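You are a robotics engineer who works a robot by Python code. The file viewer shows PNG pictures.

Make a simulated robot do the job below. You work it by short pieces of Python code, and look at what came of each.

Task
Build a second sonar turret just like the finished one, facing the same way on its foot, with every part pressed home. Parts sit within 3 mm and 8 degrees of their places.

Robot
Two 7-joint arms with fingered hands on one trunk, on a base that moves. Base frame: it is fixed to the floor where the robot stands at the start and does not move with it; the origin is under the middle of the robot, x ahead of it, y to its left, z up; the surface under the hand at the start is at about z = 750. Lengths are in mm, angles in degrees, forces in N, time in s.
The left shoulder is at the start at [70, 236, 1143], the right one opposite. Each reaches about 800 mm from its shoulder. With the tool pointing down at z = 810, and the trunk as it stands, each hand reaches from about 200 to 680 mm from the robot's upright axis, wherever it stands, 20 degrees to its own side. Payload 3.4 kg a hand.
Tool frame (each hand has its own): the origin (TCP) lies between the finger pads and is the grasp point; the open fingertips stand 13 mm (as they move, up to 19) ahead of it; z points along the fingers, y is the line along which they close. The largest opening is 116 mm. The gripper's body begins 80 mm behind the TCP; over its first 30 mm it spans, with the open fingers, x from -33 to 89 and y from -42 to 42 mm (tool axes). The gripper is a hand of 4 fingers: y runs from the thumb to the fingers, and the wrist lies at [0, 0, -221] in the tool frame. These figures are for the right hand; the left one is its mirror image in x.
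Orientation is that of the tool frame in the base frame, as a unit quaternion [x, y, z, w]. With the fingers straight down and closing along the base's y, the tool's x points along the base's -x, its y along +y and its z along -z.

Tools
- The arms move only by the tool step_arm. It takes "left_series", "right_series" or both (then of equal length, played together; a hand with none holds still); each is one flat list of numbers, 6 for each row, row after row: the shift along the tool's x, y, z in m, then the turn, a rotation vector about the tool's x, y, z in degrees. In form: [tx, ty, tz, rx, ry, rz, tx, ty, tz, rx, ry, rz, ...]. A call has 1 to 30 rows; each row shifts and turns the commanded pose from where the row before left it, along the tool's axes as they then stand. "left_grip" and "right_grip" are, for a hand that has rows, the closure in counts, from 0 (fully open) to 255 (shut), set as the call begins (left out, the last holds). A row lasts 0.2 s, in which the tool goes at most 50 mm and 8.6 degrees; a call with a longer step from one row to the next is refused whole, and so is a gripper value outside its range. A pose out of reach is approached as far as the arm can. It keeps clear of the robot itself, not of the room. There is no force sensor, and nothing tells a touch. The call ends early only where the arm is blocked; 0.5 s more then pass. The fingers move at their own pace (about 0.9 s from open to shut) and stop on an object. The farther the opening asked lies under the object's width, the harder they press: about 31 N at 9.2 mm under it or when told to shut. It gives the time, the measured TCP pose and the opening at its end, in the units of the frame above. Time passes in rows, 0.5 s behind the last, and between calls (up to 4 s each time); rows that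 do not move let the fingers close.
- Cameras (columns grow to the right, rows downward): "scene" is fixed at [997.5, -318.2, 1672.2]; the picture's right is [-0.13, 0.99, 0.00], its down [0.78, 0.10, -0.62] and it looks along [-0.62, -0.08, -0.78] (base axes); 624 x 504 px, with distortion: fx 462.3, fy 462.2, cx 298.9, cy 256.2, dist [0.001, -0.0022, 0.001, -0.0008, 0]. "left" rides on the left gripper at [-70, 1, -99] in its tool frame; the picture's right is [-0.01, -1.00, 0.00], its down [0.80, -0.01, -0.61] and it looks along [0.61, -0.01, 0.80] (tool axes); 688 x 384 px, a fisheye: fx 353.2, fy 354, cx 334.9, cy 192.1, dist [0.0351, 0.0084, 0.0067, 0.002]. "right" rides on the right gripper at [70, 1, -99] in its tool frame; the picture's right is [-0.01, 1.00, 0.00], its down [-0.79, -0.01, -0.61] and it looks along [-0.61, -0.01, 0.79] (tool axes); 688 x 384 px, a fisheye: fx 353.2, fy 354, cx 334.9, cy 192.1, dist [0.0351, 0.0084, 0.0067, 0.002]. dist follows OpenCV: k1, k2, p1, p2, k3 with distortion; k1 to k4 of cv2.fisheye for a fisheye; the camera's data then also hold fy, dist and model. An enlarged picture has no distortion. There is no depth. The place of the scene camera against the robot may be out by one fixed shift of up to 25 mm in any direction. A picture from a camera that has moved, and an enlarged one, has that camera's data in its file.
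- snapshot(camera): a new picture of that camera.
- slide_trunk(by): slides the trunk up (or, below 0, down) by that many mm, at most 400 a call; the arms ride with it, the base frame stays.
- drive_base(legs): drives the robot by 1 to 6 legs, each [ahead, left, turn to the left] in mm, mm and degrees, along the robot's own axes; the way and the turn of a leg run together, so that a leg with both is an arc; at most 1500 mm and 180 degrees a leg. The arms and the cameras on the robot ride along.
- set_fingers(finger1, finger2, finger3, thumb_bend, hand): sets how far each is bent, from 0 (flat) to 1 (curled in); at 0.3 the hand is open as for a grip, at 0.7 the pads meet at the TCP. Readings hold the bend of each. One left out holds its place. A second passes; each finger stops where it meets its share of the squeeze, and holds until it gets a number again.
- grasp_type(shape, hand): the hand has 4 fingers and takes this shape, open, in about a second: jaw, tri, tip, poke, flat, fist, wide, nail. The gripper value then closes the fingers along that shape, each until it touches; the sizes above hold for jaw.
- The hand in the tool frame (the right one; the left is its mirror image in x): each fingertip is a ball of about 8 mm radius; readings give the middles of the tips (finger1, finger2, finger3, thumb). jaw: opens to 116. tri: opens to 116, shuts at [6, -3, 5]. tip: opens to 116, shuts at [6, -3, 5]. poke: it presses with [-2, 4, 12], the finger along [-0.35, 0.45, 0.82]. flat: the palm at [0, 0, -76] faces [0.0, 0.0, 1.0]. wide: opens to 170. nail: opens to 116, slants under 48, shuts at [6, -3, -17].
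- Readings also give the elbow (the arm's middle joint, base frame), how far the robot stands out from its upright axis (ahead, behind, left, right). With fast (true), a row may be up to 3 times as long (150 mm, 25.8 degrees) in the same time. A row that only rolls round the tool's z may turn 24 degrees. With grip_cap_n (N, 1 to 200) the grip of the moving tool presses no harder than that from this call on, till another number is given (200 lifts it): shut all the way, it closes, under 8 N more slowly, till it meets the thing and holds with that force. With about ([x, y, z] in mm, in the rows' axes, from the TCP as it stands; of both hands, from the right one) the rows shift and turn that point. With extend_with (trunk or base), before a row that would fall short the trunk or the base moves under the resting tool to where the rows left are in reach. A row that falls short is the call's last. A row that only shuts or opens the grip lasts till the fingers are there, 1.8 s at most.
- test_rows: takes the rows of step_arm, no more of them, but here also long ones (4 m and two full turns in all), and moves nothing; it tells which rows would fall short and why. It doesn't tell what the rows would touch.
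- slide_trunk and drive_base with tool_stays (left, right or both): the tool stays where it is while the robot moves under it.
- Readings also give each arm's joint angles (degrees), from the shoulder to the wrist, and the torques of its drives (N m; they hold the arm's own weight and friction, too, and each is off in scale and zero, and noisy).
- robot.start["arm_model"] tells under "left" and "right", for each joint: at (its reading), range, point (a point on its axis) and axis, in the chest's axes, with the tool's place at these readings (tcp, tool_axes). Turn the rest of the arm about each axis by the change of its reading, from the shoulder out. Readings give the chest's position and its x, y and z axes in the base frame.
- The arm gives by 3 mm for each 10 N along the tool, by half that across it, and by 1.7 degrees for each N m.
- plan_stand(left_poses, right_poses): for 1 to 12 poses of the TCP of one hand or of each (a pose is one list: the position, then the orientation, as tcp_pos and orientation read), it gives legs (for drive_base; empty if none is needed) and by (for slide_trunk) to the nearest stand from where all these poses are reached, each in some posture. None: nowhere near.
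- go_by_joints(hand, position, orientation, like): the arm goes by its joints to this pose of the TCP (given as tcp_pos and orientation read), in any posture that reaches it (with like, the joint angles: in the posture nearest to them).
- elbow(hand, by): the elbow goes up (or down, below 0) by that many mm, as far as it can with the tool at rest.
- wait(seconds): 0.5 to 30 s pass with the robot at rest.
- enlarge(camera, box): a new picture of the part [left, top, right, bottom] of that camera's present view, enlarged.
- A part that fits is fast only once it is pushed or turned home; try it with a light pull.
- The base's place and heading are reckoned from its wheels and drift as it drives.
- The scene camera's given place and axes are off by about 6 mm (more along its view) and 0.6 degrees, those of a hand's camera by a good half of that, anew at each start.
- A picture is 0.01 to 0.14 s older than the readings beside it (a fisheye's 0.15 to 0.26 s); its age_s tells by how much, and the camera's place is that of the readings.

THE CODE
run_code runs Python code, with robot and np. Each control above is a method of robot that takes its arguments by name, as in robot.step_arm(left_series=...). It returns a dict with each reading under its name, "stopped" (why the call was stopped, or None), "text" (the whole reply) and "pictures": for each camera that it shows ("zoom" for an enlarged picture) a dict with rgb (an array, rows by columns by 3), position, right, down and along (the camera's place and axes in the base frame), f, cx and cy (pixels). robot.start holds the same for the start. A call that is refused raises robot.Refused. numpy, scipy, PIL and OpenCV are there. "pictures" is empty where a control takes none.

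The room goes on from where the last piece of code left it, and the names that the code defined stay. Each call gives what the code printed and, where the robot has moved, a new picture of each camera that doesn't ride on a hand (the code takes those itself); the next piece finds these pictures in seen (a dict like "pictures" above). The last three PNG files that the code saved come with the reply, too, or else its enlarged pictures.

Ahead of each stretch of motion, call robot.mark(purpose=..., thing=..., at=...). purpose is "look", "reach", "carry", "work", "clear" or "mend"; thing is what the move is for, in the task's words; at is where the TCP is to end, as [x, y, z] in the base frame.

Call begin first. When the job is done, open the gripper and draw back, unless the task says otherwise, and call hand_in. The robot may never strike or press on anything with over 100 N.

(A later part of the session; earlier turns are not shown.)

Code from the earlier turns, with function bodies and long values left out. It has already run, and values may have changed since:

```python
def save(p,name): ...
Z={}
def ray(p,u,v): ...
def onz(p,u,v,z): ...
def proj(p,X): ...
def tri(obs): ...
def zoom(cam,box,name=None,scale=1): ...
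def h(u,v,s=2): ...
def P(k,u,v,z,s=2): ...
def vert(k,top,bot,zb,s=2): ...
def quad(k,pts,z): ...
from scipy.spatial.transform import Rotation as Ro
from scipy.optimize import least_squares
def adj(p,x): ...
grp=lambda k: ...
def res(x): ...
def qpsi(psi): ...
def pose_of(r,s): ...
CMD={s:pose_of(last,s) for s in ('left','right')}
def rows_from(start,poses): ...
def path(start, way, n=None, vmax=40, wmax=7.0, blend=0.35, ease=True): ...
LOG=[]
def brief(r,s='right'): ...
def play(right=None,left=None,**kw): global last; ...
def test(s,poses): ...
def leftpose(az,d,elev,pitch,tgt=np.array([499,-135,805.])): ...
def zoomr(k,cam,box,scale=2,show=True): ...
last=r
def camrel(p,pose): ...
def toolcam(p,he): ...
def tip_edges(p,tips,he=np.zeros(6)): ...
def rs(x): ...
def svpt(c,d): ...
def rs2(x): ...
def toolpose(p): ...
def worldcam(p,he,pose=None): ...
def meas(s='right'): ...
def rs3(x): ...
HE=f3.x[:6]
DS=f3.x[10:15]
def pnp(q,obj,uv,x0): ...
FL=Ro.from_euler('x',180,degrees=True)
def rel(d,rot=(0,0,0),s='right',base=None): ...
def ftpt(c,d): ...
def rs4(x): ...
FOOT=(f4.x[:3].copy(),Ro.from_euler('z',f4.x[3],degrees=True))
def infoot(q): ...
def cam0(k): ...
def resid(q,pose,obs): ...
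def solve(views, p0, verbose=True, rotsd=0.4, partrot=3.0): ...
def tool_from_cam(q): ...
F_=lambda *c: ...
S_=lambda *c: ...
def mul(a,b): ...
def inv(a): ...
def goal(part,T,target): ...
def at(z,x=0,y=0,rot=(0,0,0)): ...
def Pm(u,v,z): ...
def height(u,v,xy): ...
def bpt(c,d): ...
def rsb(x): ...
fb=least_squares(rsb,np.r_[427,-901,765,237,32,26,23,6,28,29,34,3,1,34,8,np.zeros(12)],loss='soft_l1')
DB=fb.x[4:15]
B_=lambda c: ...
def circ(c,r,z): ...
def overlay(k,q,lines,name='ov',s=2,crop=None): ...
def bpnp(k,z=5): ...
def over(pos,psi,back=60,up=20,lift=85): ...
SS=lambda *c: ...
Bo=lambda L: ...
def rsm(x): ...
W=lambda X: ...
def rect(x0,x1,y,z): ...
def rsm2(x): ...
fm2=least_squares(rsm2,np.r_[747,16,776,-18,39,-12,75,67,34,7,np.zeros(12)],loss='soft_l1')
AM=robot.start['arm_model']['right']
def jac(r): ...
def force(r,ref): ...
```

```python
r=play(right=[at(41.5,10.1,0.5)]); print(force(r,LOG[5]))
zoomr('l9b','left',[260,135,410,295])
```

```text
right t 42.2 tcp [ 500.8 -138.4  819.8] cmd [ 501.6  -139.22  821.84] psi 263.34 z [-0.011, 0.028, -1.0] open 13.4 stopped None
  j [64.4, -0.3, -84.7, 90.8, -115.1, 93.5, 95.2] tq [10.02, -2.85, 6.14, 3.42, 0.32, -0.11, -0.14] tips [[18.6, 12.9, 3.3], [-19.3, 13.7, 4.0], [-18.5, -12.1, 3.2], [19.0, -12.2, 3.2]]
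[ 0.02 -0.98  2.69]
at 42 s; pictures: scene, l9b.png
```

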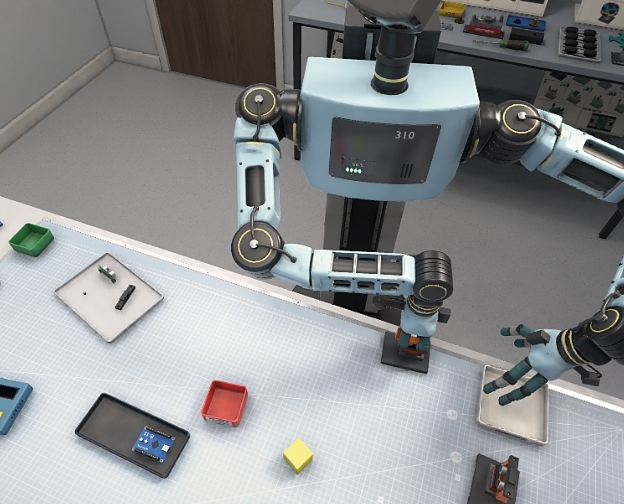

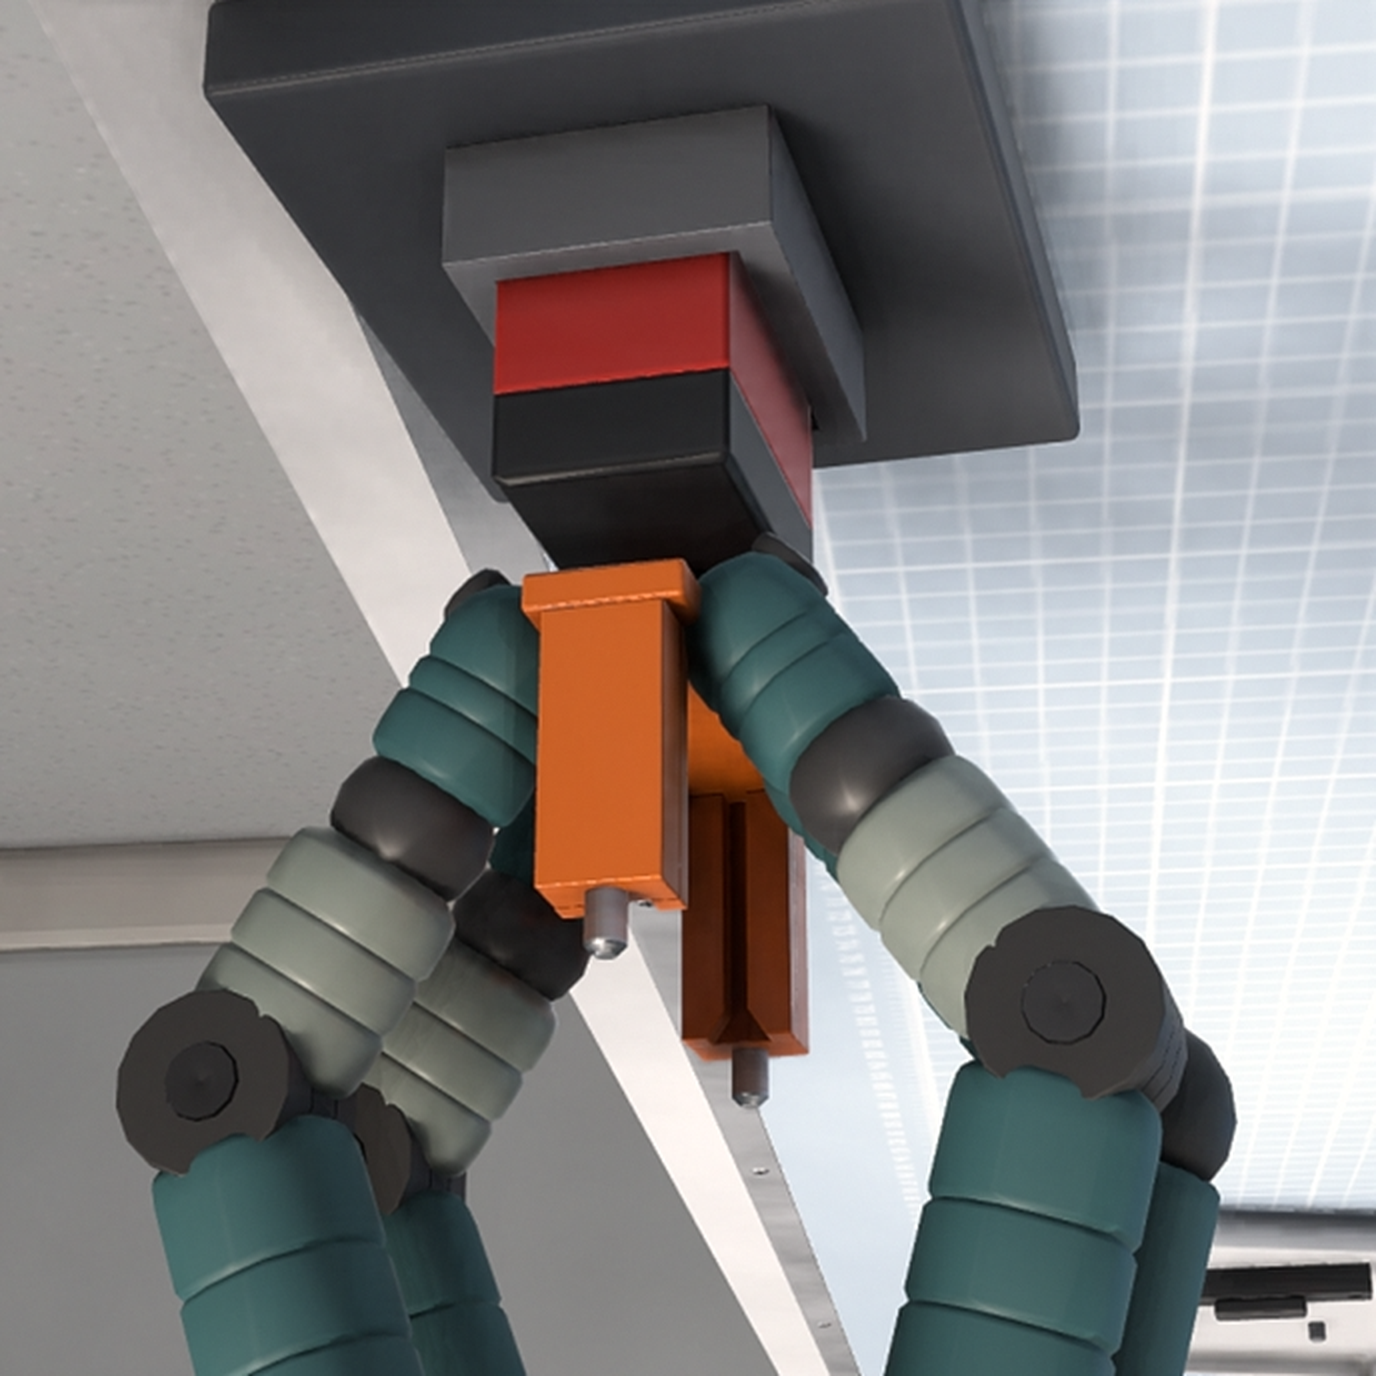

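```python
x=fm2.x; fr=(x[:3],Ro.from_euler('z',x[3],degrees=True)); q2=adj(worldcam(Z['mr'],HE),x[16:22]); qm=adj(Z['m'],x[10:16])
def loc(q,u,v,y):
    o,d=ray(q,*h(u,v)); o,d=fr[1].inv().apply(o-fr[0]),fr[1].inv().apply(d); return o+d*(y-o[1])/d[1]-[10.04,0,x[4]]
for y in (-10,-11,-12,-13): print(y,loc(q2,512,778,y),loc(q2,829,794,y),'| scene',loc(qm,643,680,y),loc(qm,689,420,y))
print('crystal',loc(q2,621,897,-3),loc(q2,722,899,-3),loc(q2,690,945,-3),loc(q2,587,940,-3))
# board in the tray: bd1 (right cam) and a (scene)
qa=adj(Z['a'],fb.x[21:27]); qb=adj(worldcam(Z['bd1'],HE),fb.x[15:21])
pts={'top near back':((622,168),(677,470)),'top near front':((628,161),(717,468)),'chip near top':((690,262),(503,722)),'chip near top pcb':((697,254),(538,718))}
for n,(a_,b_) in pts.items(): print(n,tri([(qa,*h(*a_)),(qb,*h(*b_))]))
```

```text
-10 [ 15.02 -10.    13.05] [-11.29 -10.    13.05] | scene [ 11.   -10.     3.95] [-16.12 -10.     4.4 ]
-11 [ 14.29 -11.    13.36] [-11.92 -11.    13.36] | scene [ 12.36 -11.     7.66] [-14.64 -11.     8.11]
-12 [ 13.56 -12.    13.67] [-12.55 -12.    13.67] | scene [ 13.72 -12.    11.36] [-13.16 -12.    11.81]
-13 [ 12.83 -13.    13.98] [-13.19 -13.    13.98] | scene [ 15.08 -13.    15.07] [-11.68 -13.    15.52]
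crystal [ 3.86 -3.   19.97] [-4.34 -3.   19.77] [-4.47 -3.   23.44] [ 3.95 -3.   23.39]
top near back (array([ 360.35, -884.17,  780.44]), [0.23, 0.23])
top near front (array([ 359.15, -883.56,  780.78]), [0.1, 0.1])
chip near top (array([ 368.85, -874.03,  771.05]), [0.23, 0.23])
chip near top pcb (array([ 367.52, -873.44,  771.28]), [0.22, 0.22])
at 42 s; pictures: none, as the robot has not moved
```

```python
robot.mark(purpose='clear',thing='bracket',at=[501,-145,885])
play(right=[at(39.3,10.1,0.5)],right_grip=178)
p0,R0=CMD['right']
robot.mark(purpose='reach',thing='sonar board',at=[363,-869,771])
pp=path(CMD['right'],[(p0+[0,0,85],R0),([368,-850,870],qpsi(238.2)),([363.2,-868.5,825],qpsi(238.2))],vmax=46,blend=0.45)
print(len(pp)); r=play(right=pp+[pp[-1]])
zoomr('d1','right',[235,20,475,250]); zoomr('l10b','left',[260,135,410,295])
```

```text
right t 42.9 tcp [ 501.1 -138.5  817.7] cmd [ 501.6  -139.2   819.64] psi 263.42 z [-0.013, 0.029, -0.999] open 24.0 stopped None
  j [64.3, -0.2, -84.8, 90.7, -115.1, 93.3, 95.0] tq [9.19, -2.13, 5.55, 2.92, 0.08, 0.01, -0.09] tips [[18.8, 17.8, 3.3], [-17.9, 18.3, 4.9], [-19.0, -18.1, 4.5], [19.9, -19.4, 3.7]]
21
right t 45.6 tcp [ 446.3 -432.1  886.2] cmd [ 363.2 -868.5  825. ] psi 252.91 z [-0.013, 0.02, -1.0] open 34.3 stopped None
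  j [66.4, 68.1, -75.1, 144.0, -99.9, 91.8, 91.4] tq [6.5, 1.69, 4.31, 1.2, 0.08, 0.15, -0.05] tips [[18.6, 25.2, 5.3], [-19.1, 25.9, 5.2], [-19.9, -26.4, 5.0], [18.6, -23.9, 4.7]]
at 46 s; pictures: scene, d1.png, l10b.png
```

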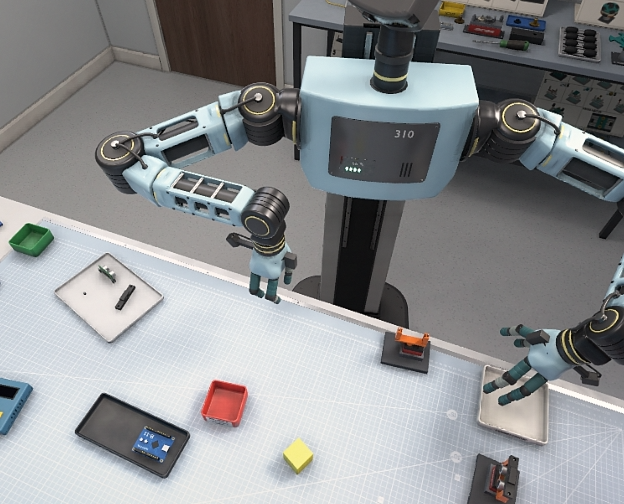

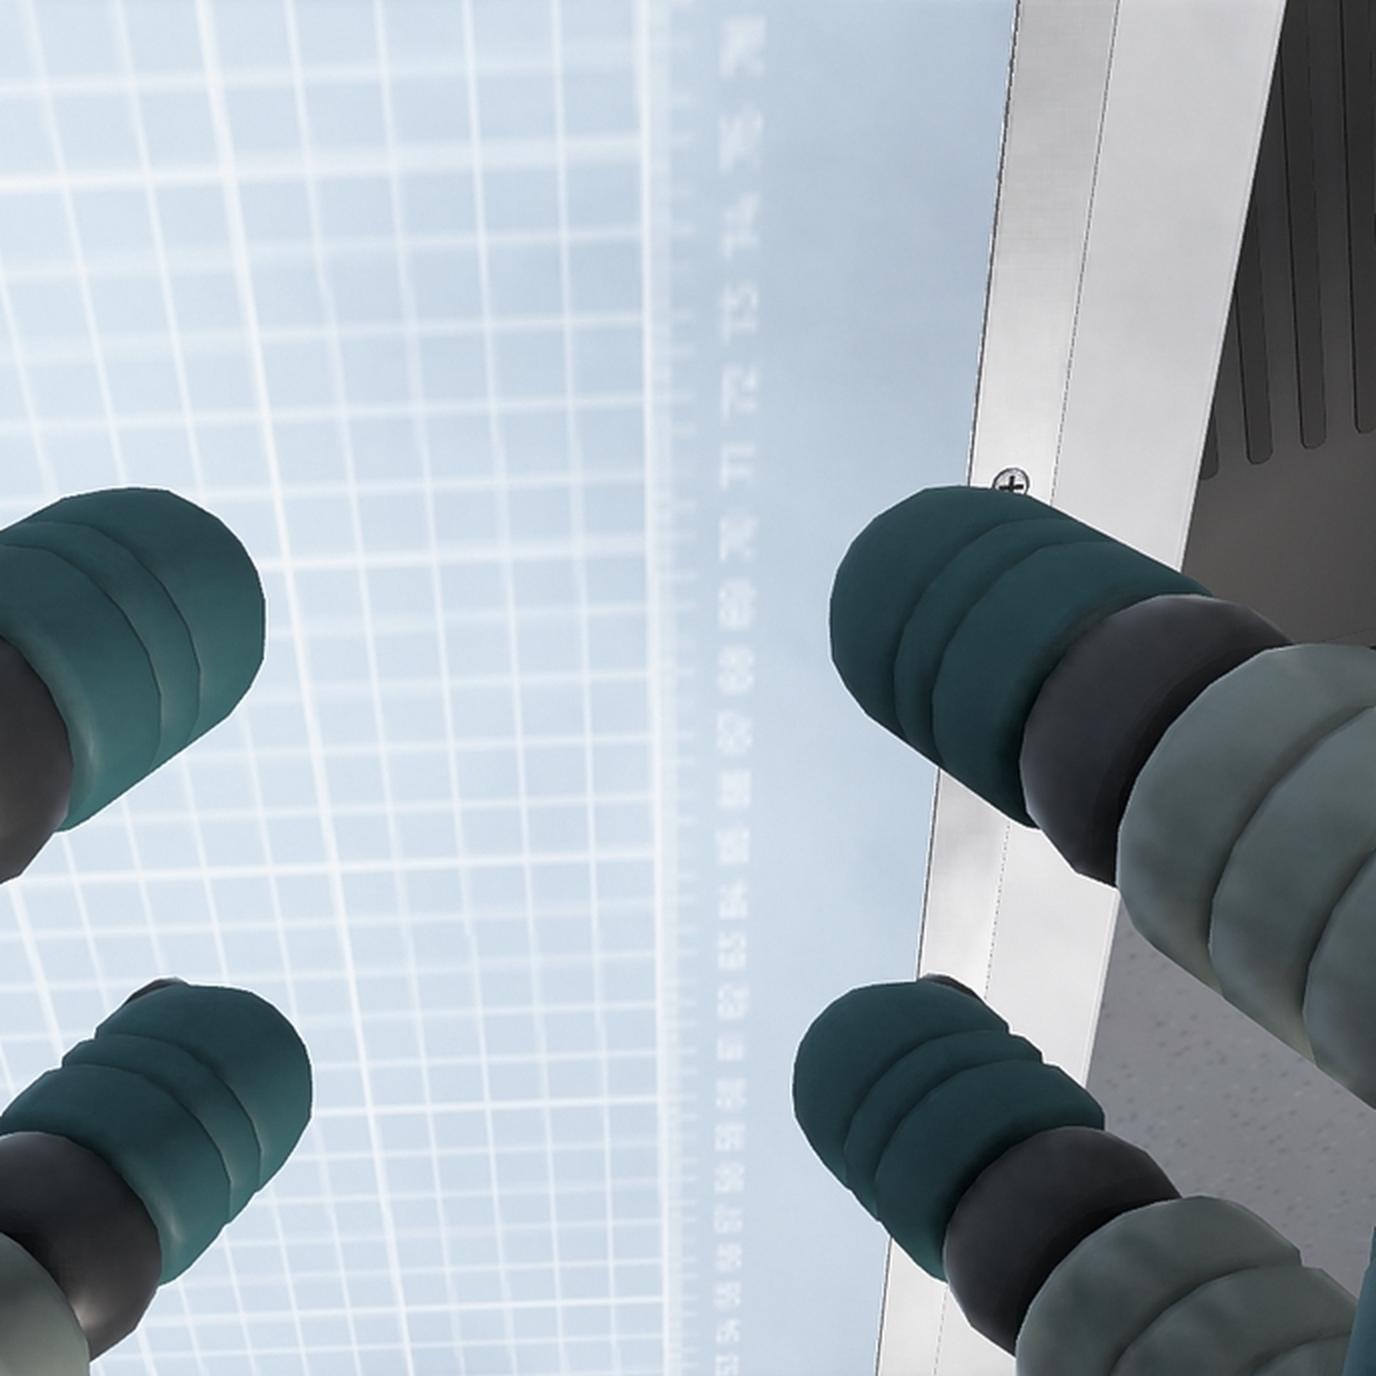

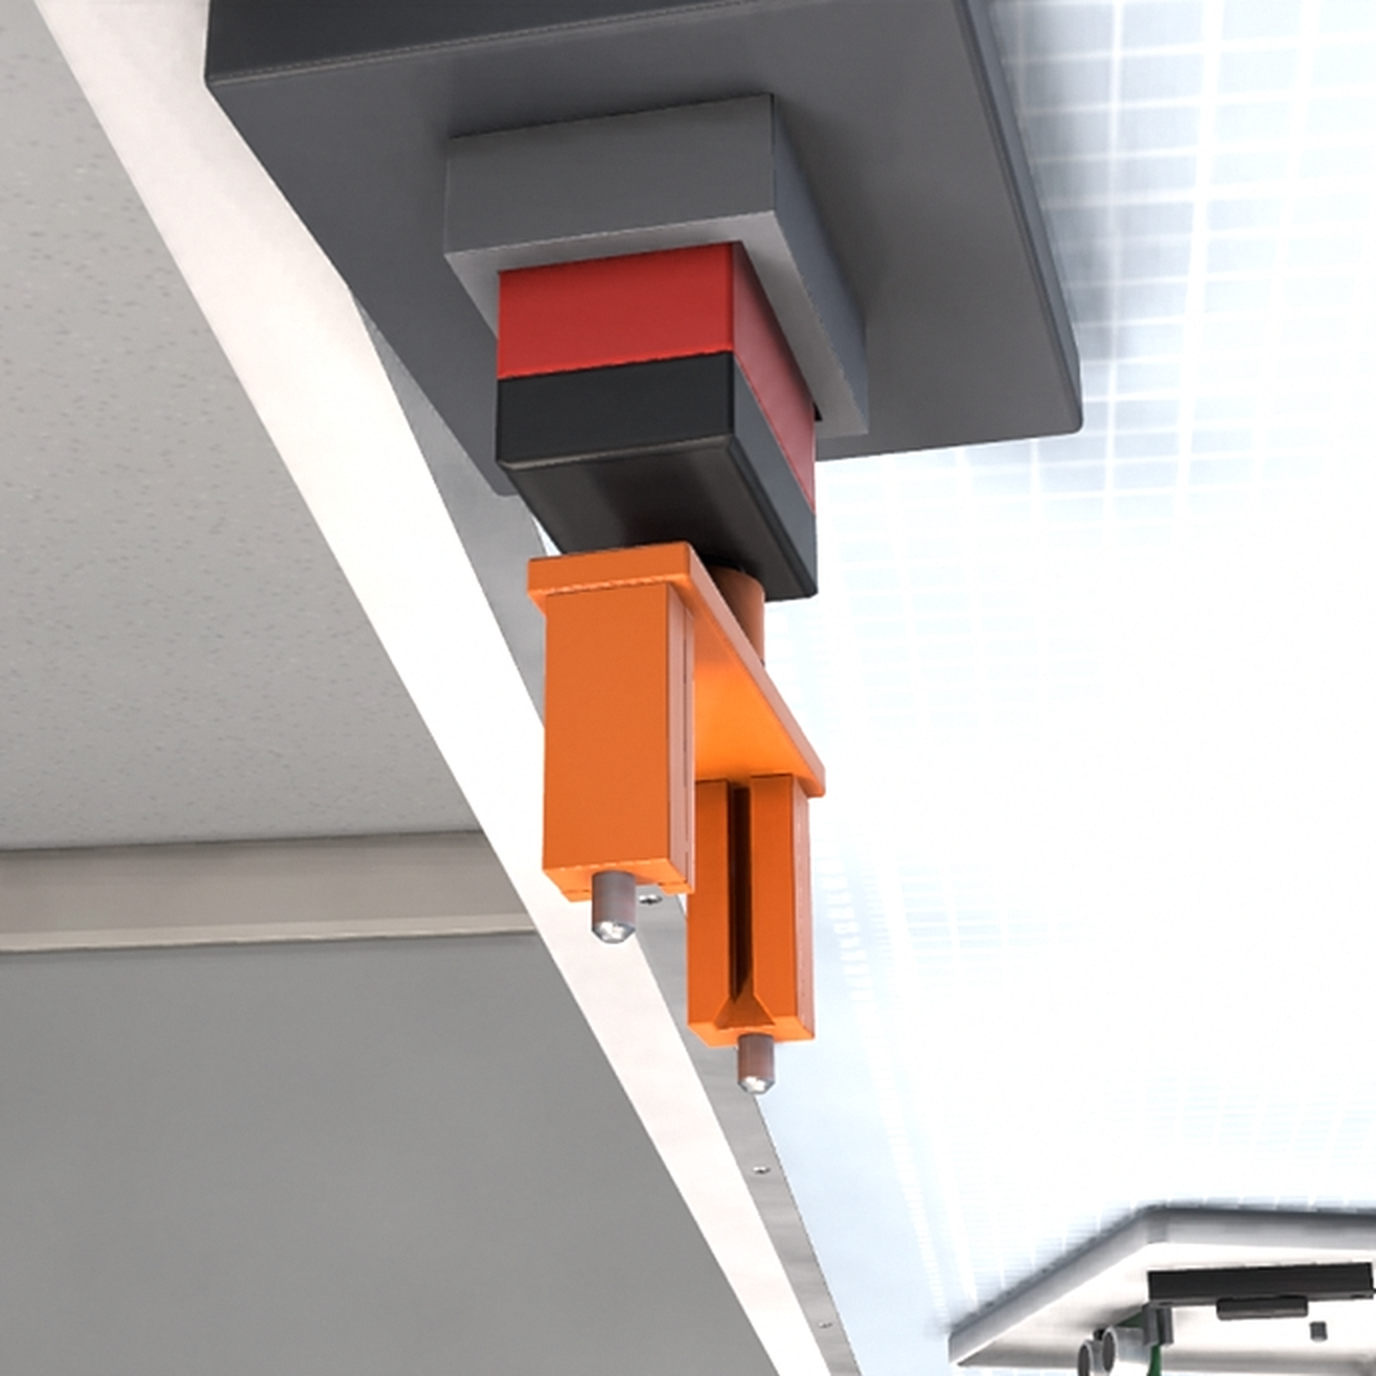

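```python
print(last['text'][:600])
d=[np.linalg.norm(p-np.array(last['right_tcp_pos'])) for p,_ in pp]; i=int(np.argmin(d)); print(i,pp[i][0],pp[i-1][0],toolpose(Z['d1'])[0])
CMD['right']=((np.array(last['right_tcp_pos'])+toolpose(Z['d1'])[0])/2,Ro.concatenate([pose_of(last,'right')[1],toolpose(Z['d1'])[1]]).mean())
pp=path(CMD['right'],[([465,-560,882],qpsi(248)),([368,-850,862],qpsi(238.2)),([363.2,-868.5,825],qpsi(238.2))],vmax=46,blend=0.45)
print(len(pp)); test('right',pp)
```

```text
time: 45.6
left_tcp_pos: [563.2, 27.8, 867.1]
left_orientation: [-0.543, 0.806, -0.135, -0.194]
left_opening: 116.1
left_shape: jaw
left_bend: [0.3, 0.3, 0.3, 0.3]
left_fingertips: [[-19.2, 66.0, 5.0], [18.7, 66.1, 5.2], [19.0, -65.8, 4.8], [-18.2, -66.0, 4.9]]
left_joint angles: [66.3, 72.3, -76.0, 102.4, -71.5, 79.9, 3.7]
left_joint torques: [9.3, 1.75, 4.24, 0.98, 0.65, 0.0, 0.09]
left_elbow: [325.3, 244.2, 1108.1]
right_tcp_pos: [446.3, -432.1, 886.2]
right_orientation: [-0.594, 0.804, 0.012, 0.001]
right_opening: 34.3
right_shape: tri
right_bend: [0.58, 0.58, 0.58, 0.58]
right_fingertips:
8 [ 450.5  -411.08  891.39] [ 458.75 -367.21  893.53] [ 445.89 -433.59  886.13]
13
every row is in reach
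right fingertips at the last pose, as now bent (base frame): [[334.0, -871.0, 824.0], [353.0, -838.0, 824.0], [398.0, -866.0, 824.0], [377.0, -897.0, 824.0]]
at 46 s; pictures: scene
```

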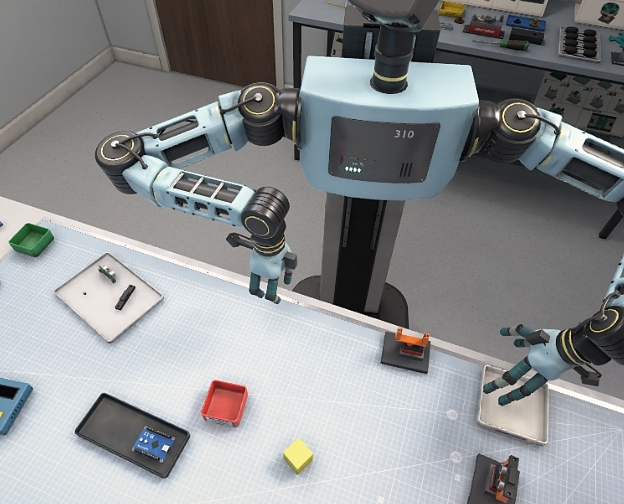

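```python
print(last['text'][-500:])
r=play(right=pp+[pp[-1]])
zoomr('d1','right',[215,20,455,250]); 
```

```text
lbow: [337.3, -719.8, 1101.7]
right hand out of reach, approached as far as the arm can: row 10 (row 10: joint 4 at its end (1 is at the shoulder); short by 23.0 mm and 1.0 degrees)
right joints allow a turn about the tool's z of: [80.0, -260.0]
trunk travel left (down, up): [-650.0, 290.0]
robot x, y, heading: [149.7, -240.2, -0.1]
stands out: [503.0, 263.0, 555.0, 541.0]
chest position: [152.0, -241.6, 1144.3]
chest axes: [[1.0, -0.0032, -0.0024], [0.0032, 1.0, -0.0007], [0.0024, 0.0006, 1.0]]
right t 49.3 tcp [ 365.5 -867.3  829.5] cmd [ 363.2 -868.5  825. ] psi 238.31 z [0.0, -0.004, -1.0] open 34.3 stopped None
  j [67.5, 117.4, -95.4, 97.0, -82.3, 63.4, 8.8] tq [-0.24, 5.42, 5.69, -0.63, 0.02, 0.08, -0.03] tips [[18.6, 25.2, 5.3], [-19.1, 25.9, 5.2], [-19.9, -26.4, 5.0], [18.6, -23.9, 4.7]]
at 49 s; pictures: scene, d1.png
```

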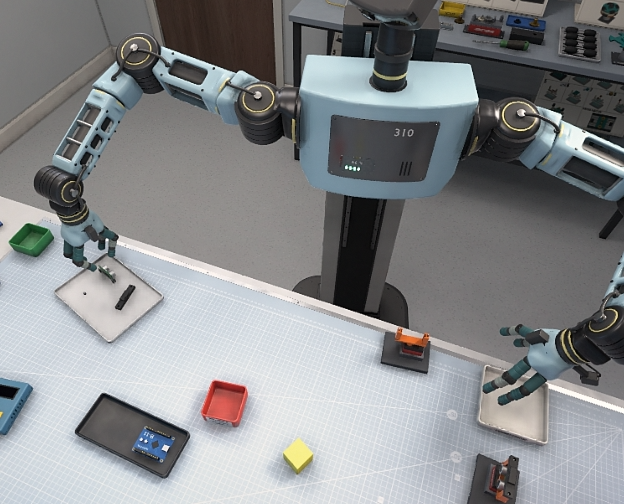

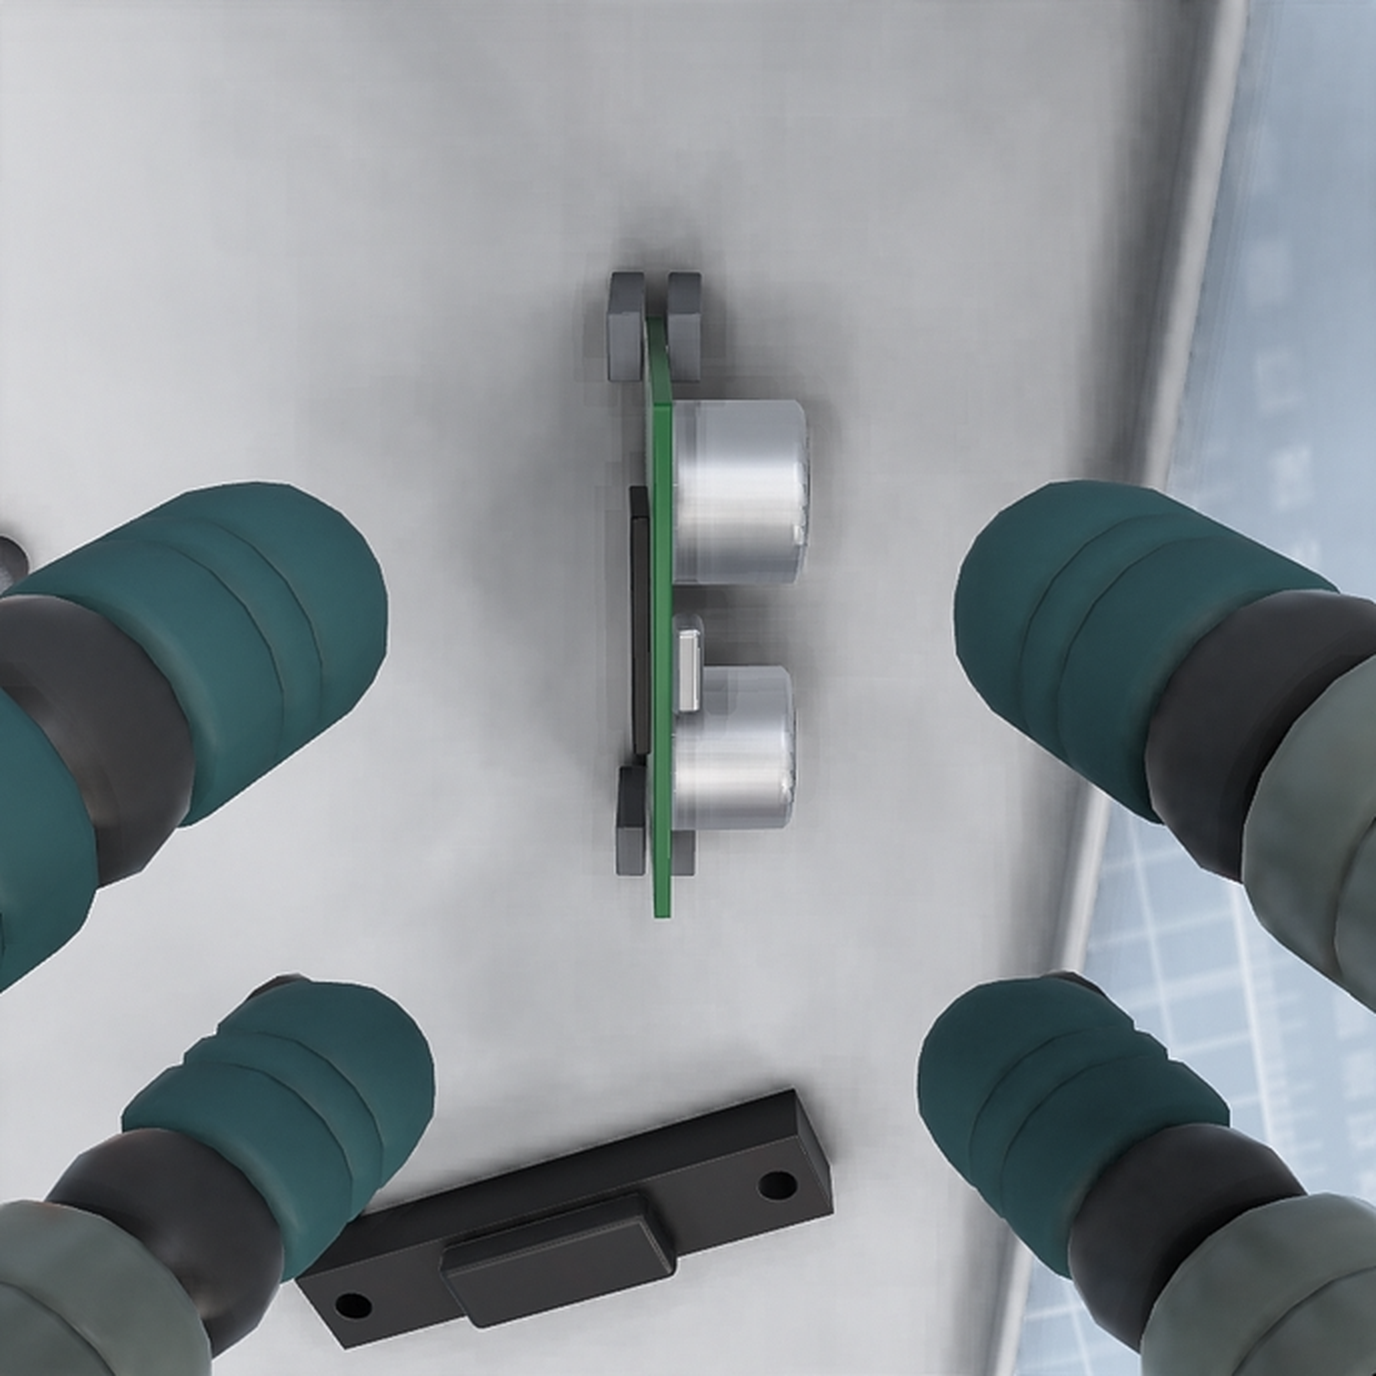

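```python
print(toolpose(Z['d1'])[0],np.degrees((toolpose(Z['d1'])[1]*CMD['right'][1].inv()).as_rotvec()))
CMD['right']=((np.array(last['right_tcp_pos'])+toolpose(Z['d1'])[0])/2-[0,0,0.5],CMD['right'][1])
DN=['L','H','t','xc','yc','z0','z1']
def dpt(c,d):
    g=lambda s:0 if s=='0' else (-d[DN.index(s[1:])] if s[0]=='-' else d[DN.index(s)])
    return np.array([g(s) for s in c.split()],float)
DO={'d1':[('L t H',654,404),('L -t H',671,404),('-L t H',654,917),('-L -t H',671,917),('L t 0',646,319),('L -t 0',663,319),('xc yc z1',631,517),('xc yc z0',630,487),('-xc yc z1',635,755)],
    'bd1':[('L t H',677,470),('L -t H',717,468),('xc yc z1',503,722),('xc yc z0',452,672),('xc t z1',538,718)],
    'a':[('L t H',622,168),('L -t H',628,161),('-L t H',841,344),('-L -t H',848,337),('xc yc z1',690,262),('-xc yc z1',792,343),('-xc yc z0',808,376)]}
Qd={'d1':worldcam(Z['d1'],HE),'bd1':qb,'a':qa}
def rsd(x):
    d=x[5:12]; r=[]; R=Ro.from_euler('ZX',x[3:5],degrees=True)
    for i,k in enumerate(DO):
        q=adj(Qd[k],x[12+6*i:18+6*i])
        for c,u,v in DO[k]: r+=list((proj(q,x[:3]+R.apply(dpt(c,d)))[0]-h(u,v))/0.7)
        r+=list(x[12+6*i:15+6*i]/(0.7 if k=='d1' else 1.5))+list(x[15+6*i:18+6*i]/0.2)
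    r.append((d[5]+d[6]-d[1])/0.5)
    return np.array(r)
fd=least_squares(rsd,np.r_[373,-862,754,238,0,25,27,.75,12,2.3,10,17,np.zeros(18)],loss='soft_l1')
DD=fd.x[5:12]; print(fd.x[:5],dict(zip(DN,np.round(DD,2))),fd.x[12:].reshape(3,6),np.sqrt(np.diag(np.linalg.inv(fd.jac.T@fd.jac)))[:12]); print(np.round(fd.fun,1))
qd=adj(Qd['d1'],fd.x[12:18]); Td=tool_from_cam(qd); BP=(fd.x[:3],Ro.from_euler('ZX',fd.x[3:5],degrees=True))
bt=mul(inv(Td),BP); print('board in tool',bt[0],(bt[1]*FL.inv()).as_rotvec(degrees=True))
print('pinch point in tool',bt[0]+bt[1].apply([-10,-5.2,13.5]))
for uv in [(1150,470),(1085,810),(1065,950),(1190,200)]:
    print('wall',[np.round(Td[1].inv().apply(onz(qd,*h(*uv),z)-Td[0]),1) for z in (762,768)])
o,d=ray(qa,*h(1130,210)); 
print('wall top via scene',[np.round(Td[1].inv().apply(onz(qa,*h(1100,175),z)-Td[0]),1) for z in (760,764,768)])
```

```text
[ 365.52 -867.31  828.4 ] [-0.23 -0.06  0.18]
[ 371.81 -861.92  754.91  237.7     2.2 ] {'L': np.float64(24.92), 'H': np.float64(24.28), 't': np.float64(0.81), 'xc': np.float64(11.94), 'yc': np.float64(2.43), 'z0': np.float64(8.06), 'z1': np.float64(15.19)} [[ 0.21 -0.2   0.05 -0.07  0.02  0.24]
 [-1.57  0.88 -0.1  -0.01  0.12  0.  ]
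 [ 0.18  0.12 -0.14 -0.06 -0.07 -0.23]] [0.89 0.87 1.54 0.24 0.33 0.14 0.56 0.03 0.11 0.07 0.56 0.54]
[-2.2  0.1 -0.1  0.   0.3  0.1  0.  -0.1 -0.3 -0.4  0.1 -0.5  0.6  0.2  0.6  1.   0.  -0.3  0.3 -0.3  0.1 -0.4  0.1  1.2  0.3 -0.1 -0.4  0.4 -0.2
 -0.9 -0.  -0.4  0.3  1.1 -1.   0.6 -0.1 -0.   0.6  0.   0.2 -0.3  2.8 -0.1 -0.6  0.3  1.3  0.3 -1.3 -1.4  0.   1.2 -0.9 -0.2  0.1  0.1 -0.1 -0.3
 -0.3 -1.2 -2.1]
board in tool [-8.37 -2.26 73.43] [ 2.   -0.22  0.92]
pinch point in tool [-18.4    3.25  60.08]
wall [array([ 4.5, 43.9, 66.2]), array([ 6.7, 42.4, 60.3])]
wall [array([-31.6,  42.2,  66.1]), array([-28.1,  40.8,  60.1])]
wall [array([-49.4,  42.2,  66. ]), array([-45.2,  40.7,  60. ])]
wall [array([27.8, 44. , 66.3]), array([29.1, 42.5, 60.3])]
wall top via scene [array([-20.5,  43.5,  68.1]), array([-23.8,  42.3,  64.1]), array([-27.2,  41. ,  60.1])]
at 49 s; pictures: none, as the robot has not moved
```

```python
qt=toolcam(Z['d1'],HE)
def rsc(x):
    r=[]
    for xc,(u,v) in [(13,(740,400)),(13,(740,583)),(-13,(740,666)),(-13,(740,828))]:
        o,d=ray(qt,*h(u,v)); d2=np.array([d[0],d[2]]); d2/=np.linalg.norm(d2); w=np.array([x[0]+xc-o[0],x[1]-o[2]])
        r.append(abs(d2[0]*w[1]-d2[1]*w[0])-x[2])
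    return np.r_[r,(x[2]-7.9)*0.5]
print('cans centre x,z,r',least_squares(rsc,[-8,60,8]).x)
g=rel([0.6,3.1,55.5],(0,0,0.7))
r=play(right=path(CMD['right'],[g],n=5),right_grip=186)
zoomr('d2','right',[215,80,455,320]); 
```

```text
cans centre x,z,r [-8.55 61.79  7.96]
right t 50.7 tcp [ 362.8 -865.6  773.4] cmd [ 362.56 -866.18  772.95] psi 237.80 z [0.003, -0.001, -1.0] open 30.0 stopped None
  j [65.4, 111.9, -103.4, 92.9, -81.1, 53.5, 9.0] tq [0.14, 5.2, 4.8, -0.86, -0.02, 0.0, -0.03] tips [[19.7, 22.9, 4.0], [-19.4, 22.8, 4.7], [-19.0, -24.5, 4.4], [18.6, -24.5, 5.3]]
at 51 s; pictures: scene, d2.png
```

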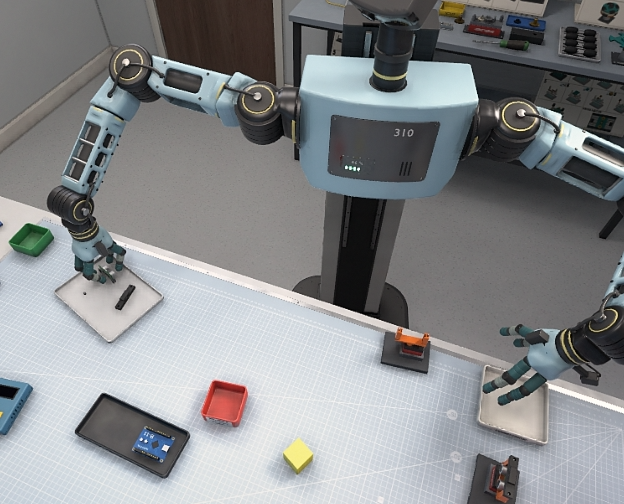

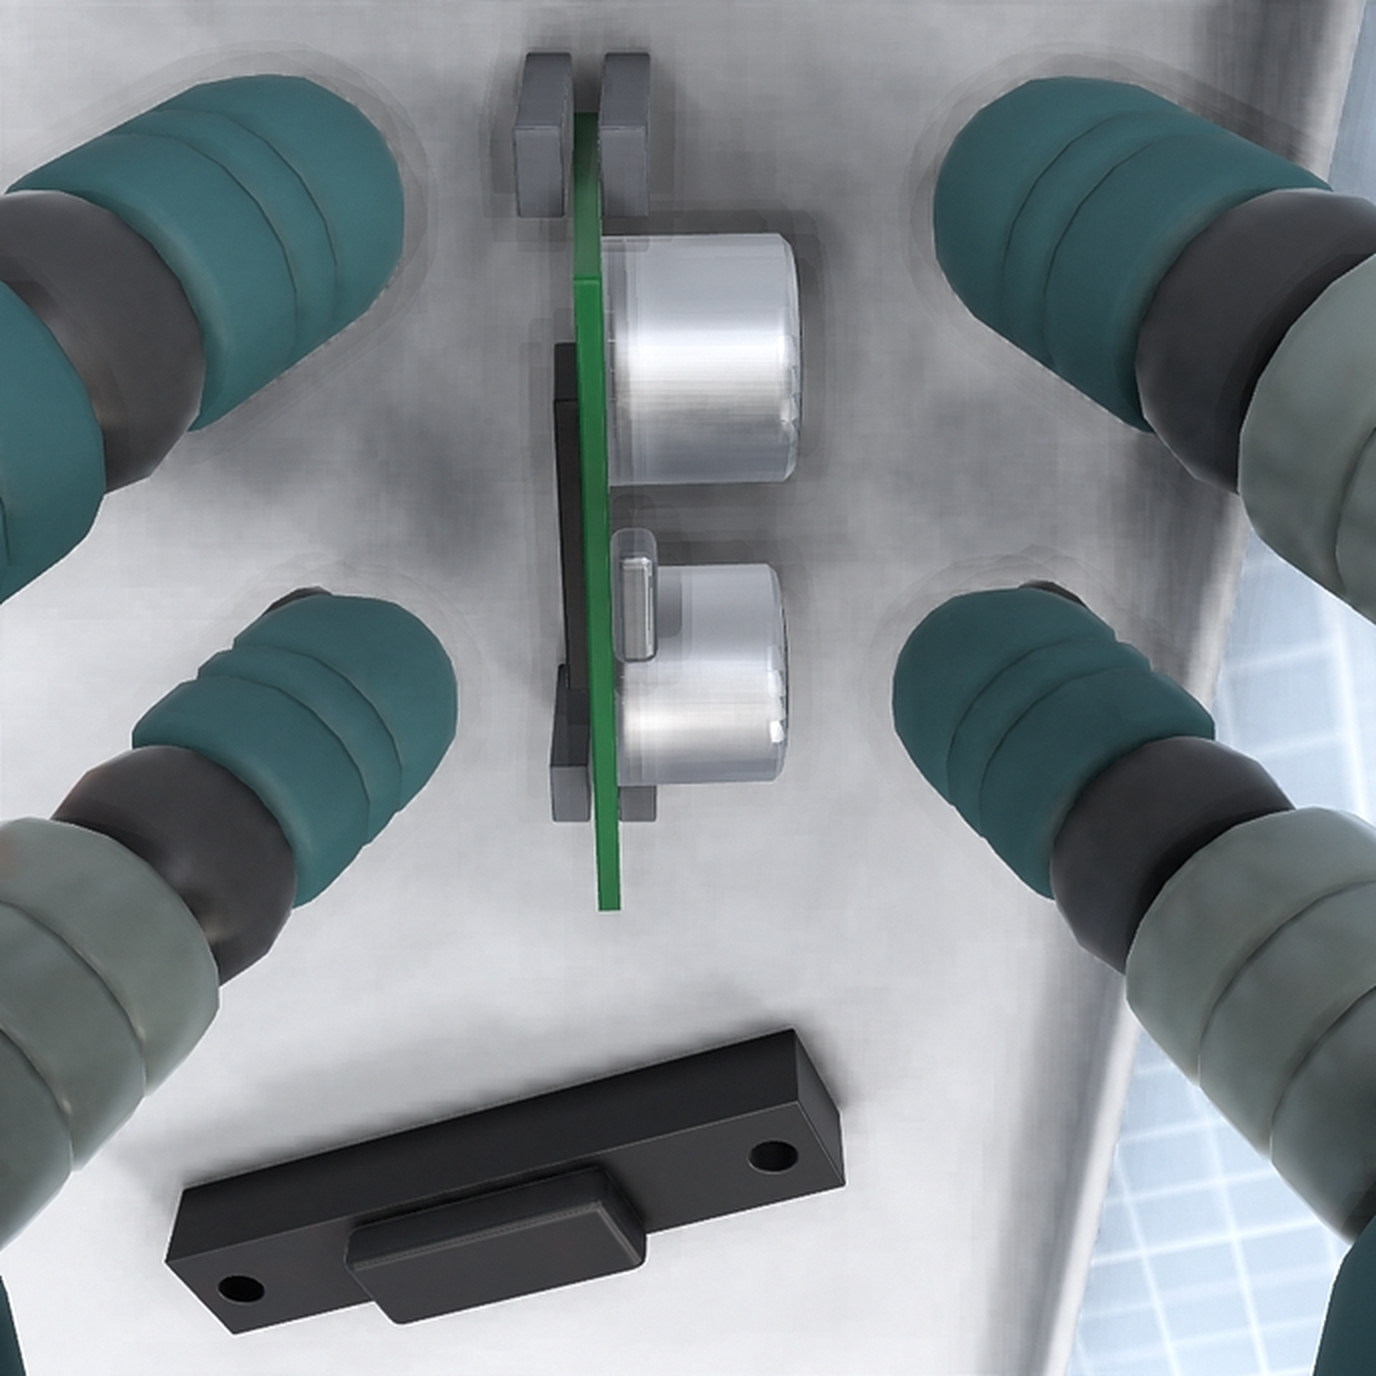

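```python
DO['d2']=[('L t H',574,280),('L -t H',600,280),('-L t H',599,910),('-L -t H',620,910),('L t 0',574,113),('L -t 0',597,113),('xc yc z1',554,401),('xc yc z0',555,344),('-xc yc z1',568,689)]
Qd['d2']=worldcam(Z['d2'],HE)
CANS={'d1':[(1,740,400),(1,740,583),(-1,740,666),(-1,740,828)],'d2':[(1,700,235),(1,700,483),(-1,700,564),(-1,700,782)]}
def canres(q,pose,L,a,zc,rad):
    r=[]
    for s,u,v in L:
        o,d=ray(q,*h(u,v)); o,d=pose[1].inv().apply(o-pose[0]),pose[1].inv().apply(d)
        d2=np.array([d[0],d[2]]); d2/=np.linalg.norm(d2); w=np.array([s*a-o[0],zc-o[2]]); r.append(abs(d2[0]*w[1]-d2[1]*w[0])-rad)
    return r
def rsd(x):
    d=x[5:12]; r=[]; R=Ro.from_euler('ZX',x[3:5],degrees=True)
    for i,k in enumerate(DO):
        q=adj(Qd[k],x[15+6*i:21+6*i])
        for c,u,v in DO[k]: r+=list((proj(q,x[:3]+R.apply(dpt(c,d)))[0]-h(u,v))/0.7)
        if k in CANS: r+=list(np.array(canres(q,(x[:3],R),CANS[k],*x[12:15]))/0.1)
        r+=list(x[15+6*i:18+6*i]/(0.7 if k in CANS else 1.5))+list(x[18+6*i:21+6*i]/0.2)
    return np.array(r)
fd=least_squares(rsd,np.r_[fd.x[:12],13,12,8,np.zeros(24)],loss='soft_l1')
DD=fd.x[5:12]; DC=fd.x[12:15]; print(fd.x[:5],dict(zip(DN,np.round(DD,2))),DC,fd.x[15:].reshape(4,6),np.sqrt(np.diag(np.linalg.inv(fd.jac.T@fd.jac)))[:15]); print(np.abs(fd.fun).max())
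qd=adj(Qd['d2'],fd.x[33:39]); Td=tool_from_cam(qd); BP=(fd.x[:3],Ro.from_euler('ZX',fd.x[3:5],degrees=True))
bt=mul(inv(Td),BP); print('board in tool',bt[0],(bt[1]*FL.inv()).as_rotvec(degrees=True))
print('pinch point in tool',bt[0]+bt[1].apply([-10,-5.2,DC[1]]))
```

```text
[ 370.93 -861.89  753.31  237.55    2.22] {'L': np.float64(24.99), 'H': np.float64(24.12), 't': np.float64(0.78), 'xc': np.float64(11.9), 'yc': np.float64(2.45), 'z0': np.float64(7.58), 'z1': np.float64(14.87)} [12.99 12.    7.97] [[-0.47 -0.3  -1.16 -0.06  0.16  0.15]
 [-2.31  0.51 -0.07 -0.13  0.11 -0.05]
 [ 0.35  0.16 -0.09 -0.09 -0.13 -0.35]
 [ 1.11  0.14  1.5   0.58 -0.11  0.19]] [0.96 0.7  1.73 0.19 0.26 0.14 0.42 0.03 0.09 0.05 0.41 0.39 0.09 0.35 0.06]
2.8826129588716185
board in tool [-6.76 -5.87 21.38] [2.42 0.5  0.57]
pinch point in tool [-16.92  -0.27   9.7 ]
at 51 s; pictures: none, as the robot has not moved
```

```python
old=Z['d2']; zoomr('d3','right',[215,80,455,320]); print(old['position'],Z['d3']['position'],old['age_s'],Z['d3']['age_s'])
```

```text
[ 323.8 -924.2  871.4] [ 323.8 -924.2  871.4] 0.245 0.245
at 51 s; pictures: d3.png
```

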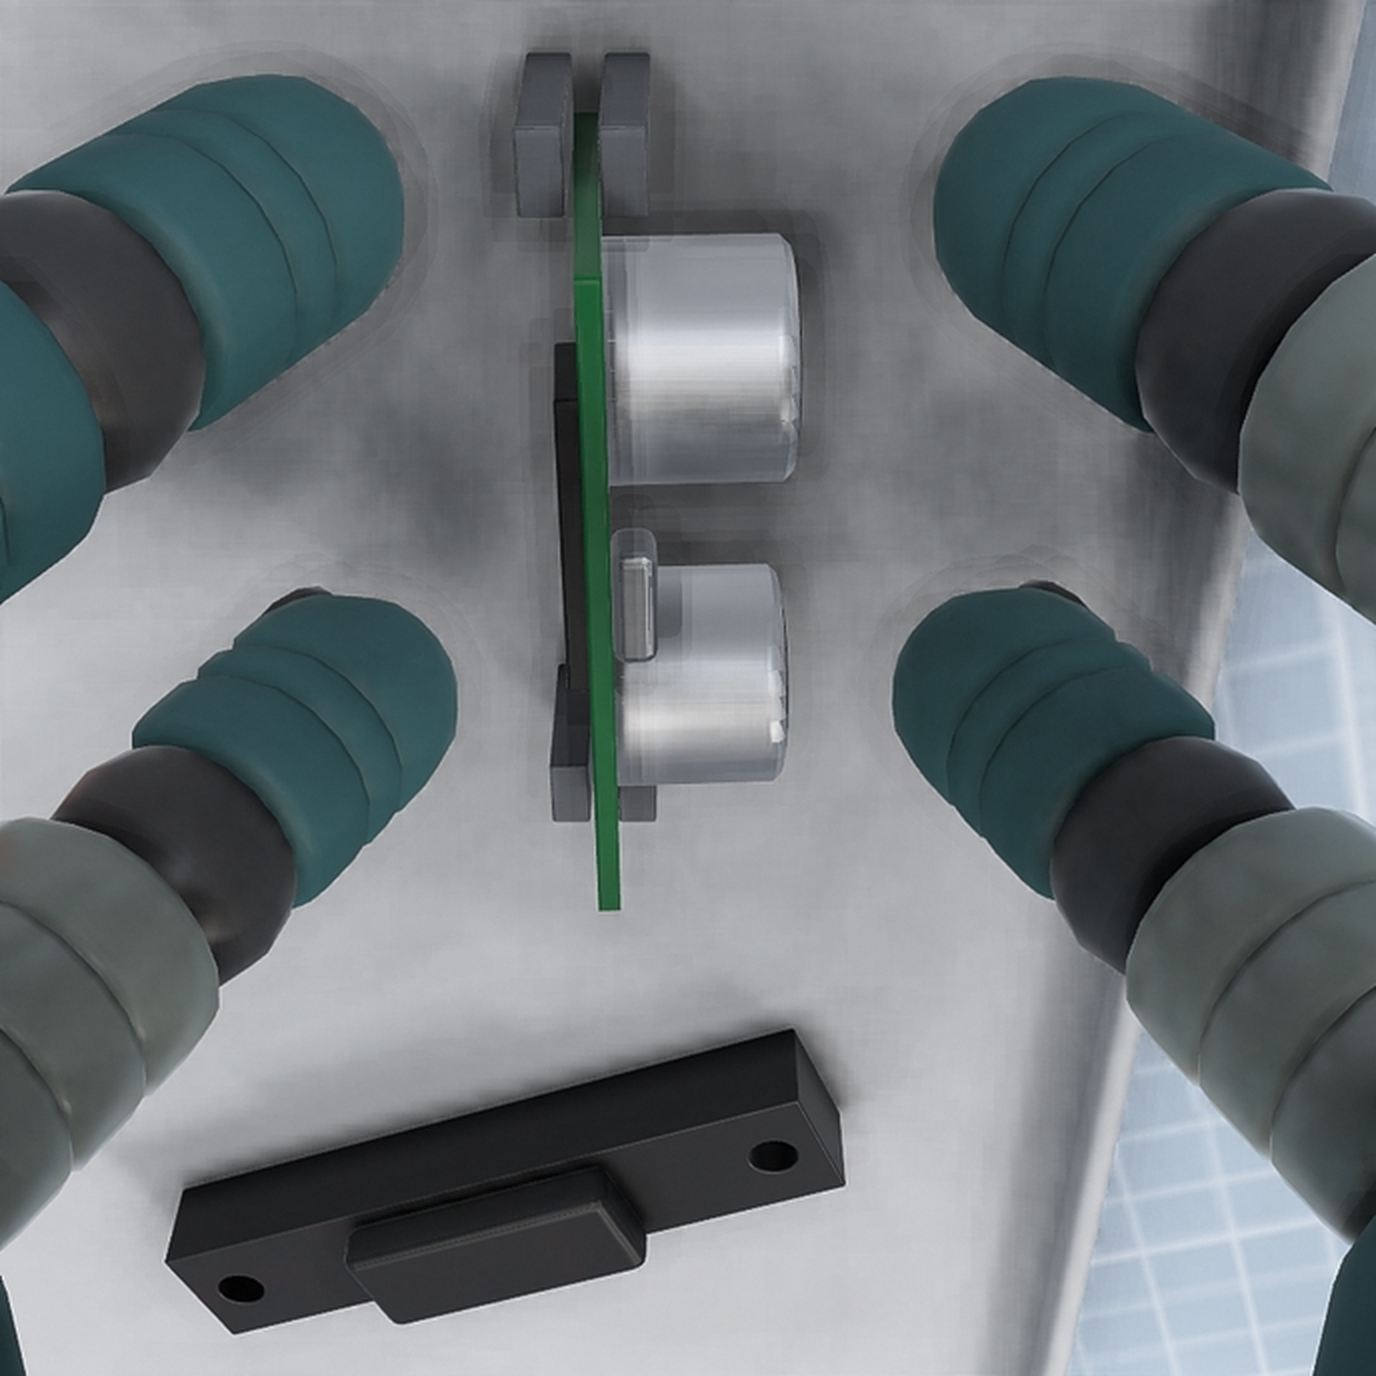

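```python
def settle():
    global last
    last=robot.wait(seconds=0.5); return last
settle(); zoomr('d3','right',[215,80,455,320]); brief(last)
```

```text
right t 51.2 tcp [ 362.8 -865.5  773.3] cmd [ 362.56 -866.18  772.95] psi 237.80 z [0.003, -0.001, -1.0] open 30.0 stopped None
  j [65.4, 111.9, -103.4, 92.9, -81.2, 53.5, 9.1] tq [0.57, 5.9, 4.98, -0.91, 0.05, 0.07, -0.08] tips [[19.7, 22.9, 4.0], [-19.4, 22.8, 4.7], [-19.0, -24.5, 4.4], [18.6, -24.5, 5.3]]
at 51 s; pictures: scene, d3.png
```

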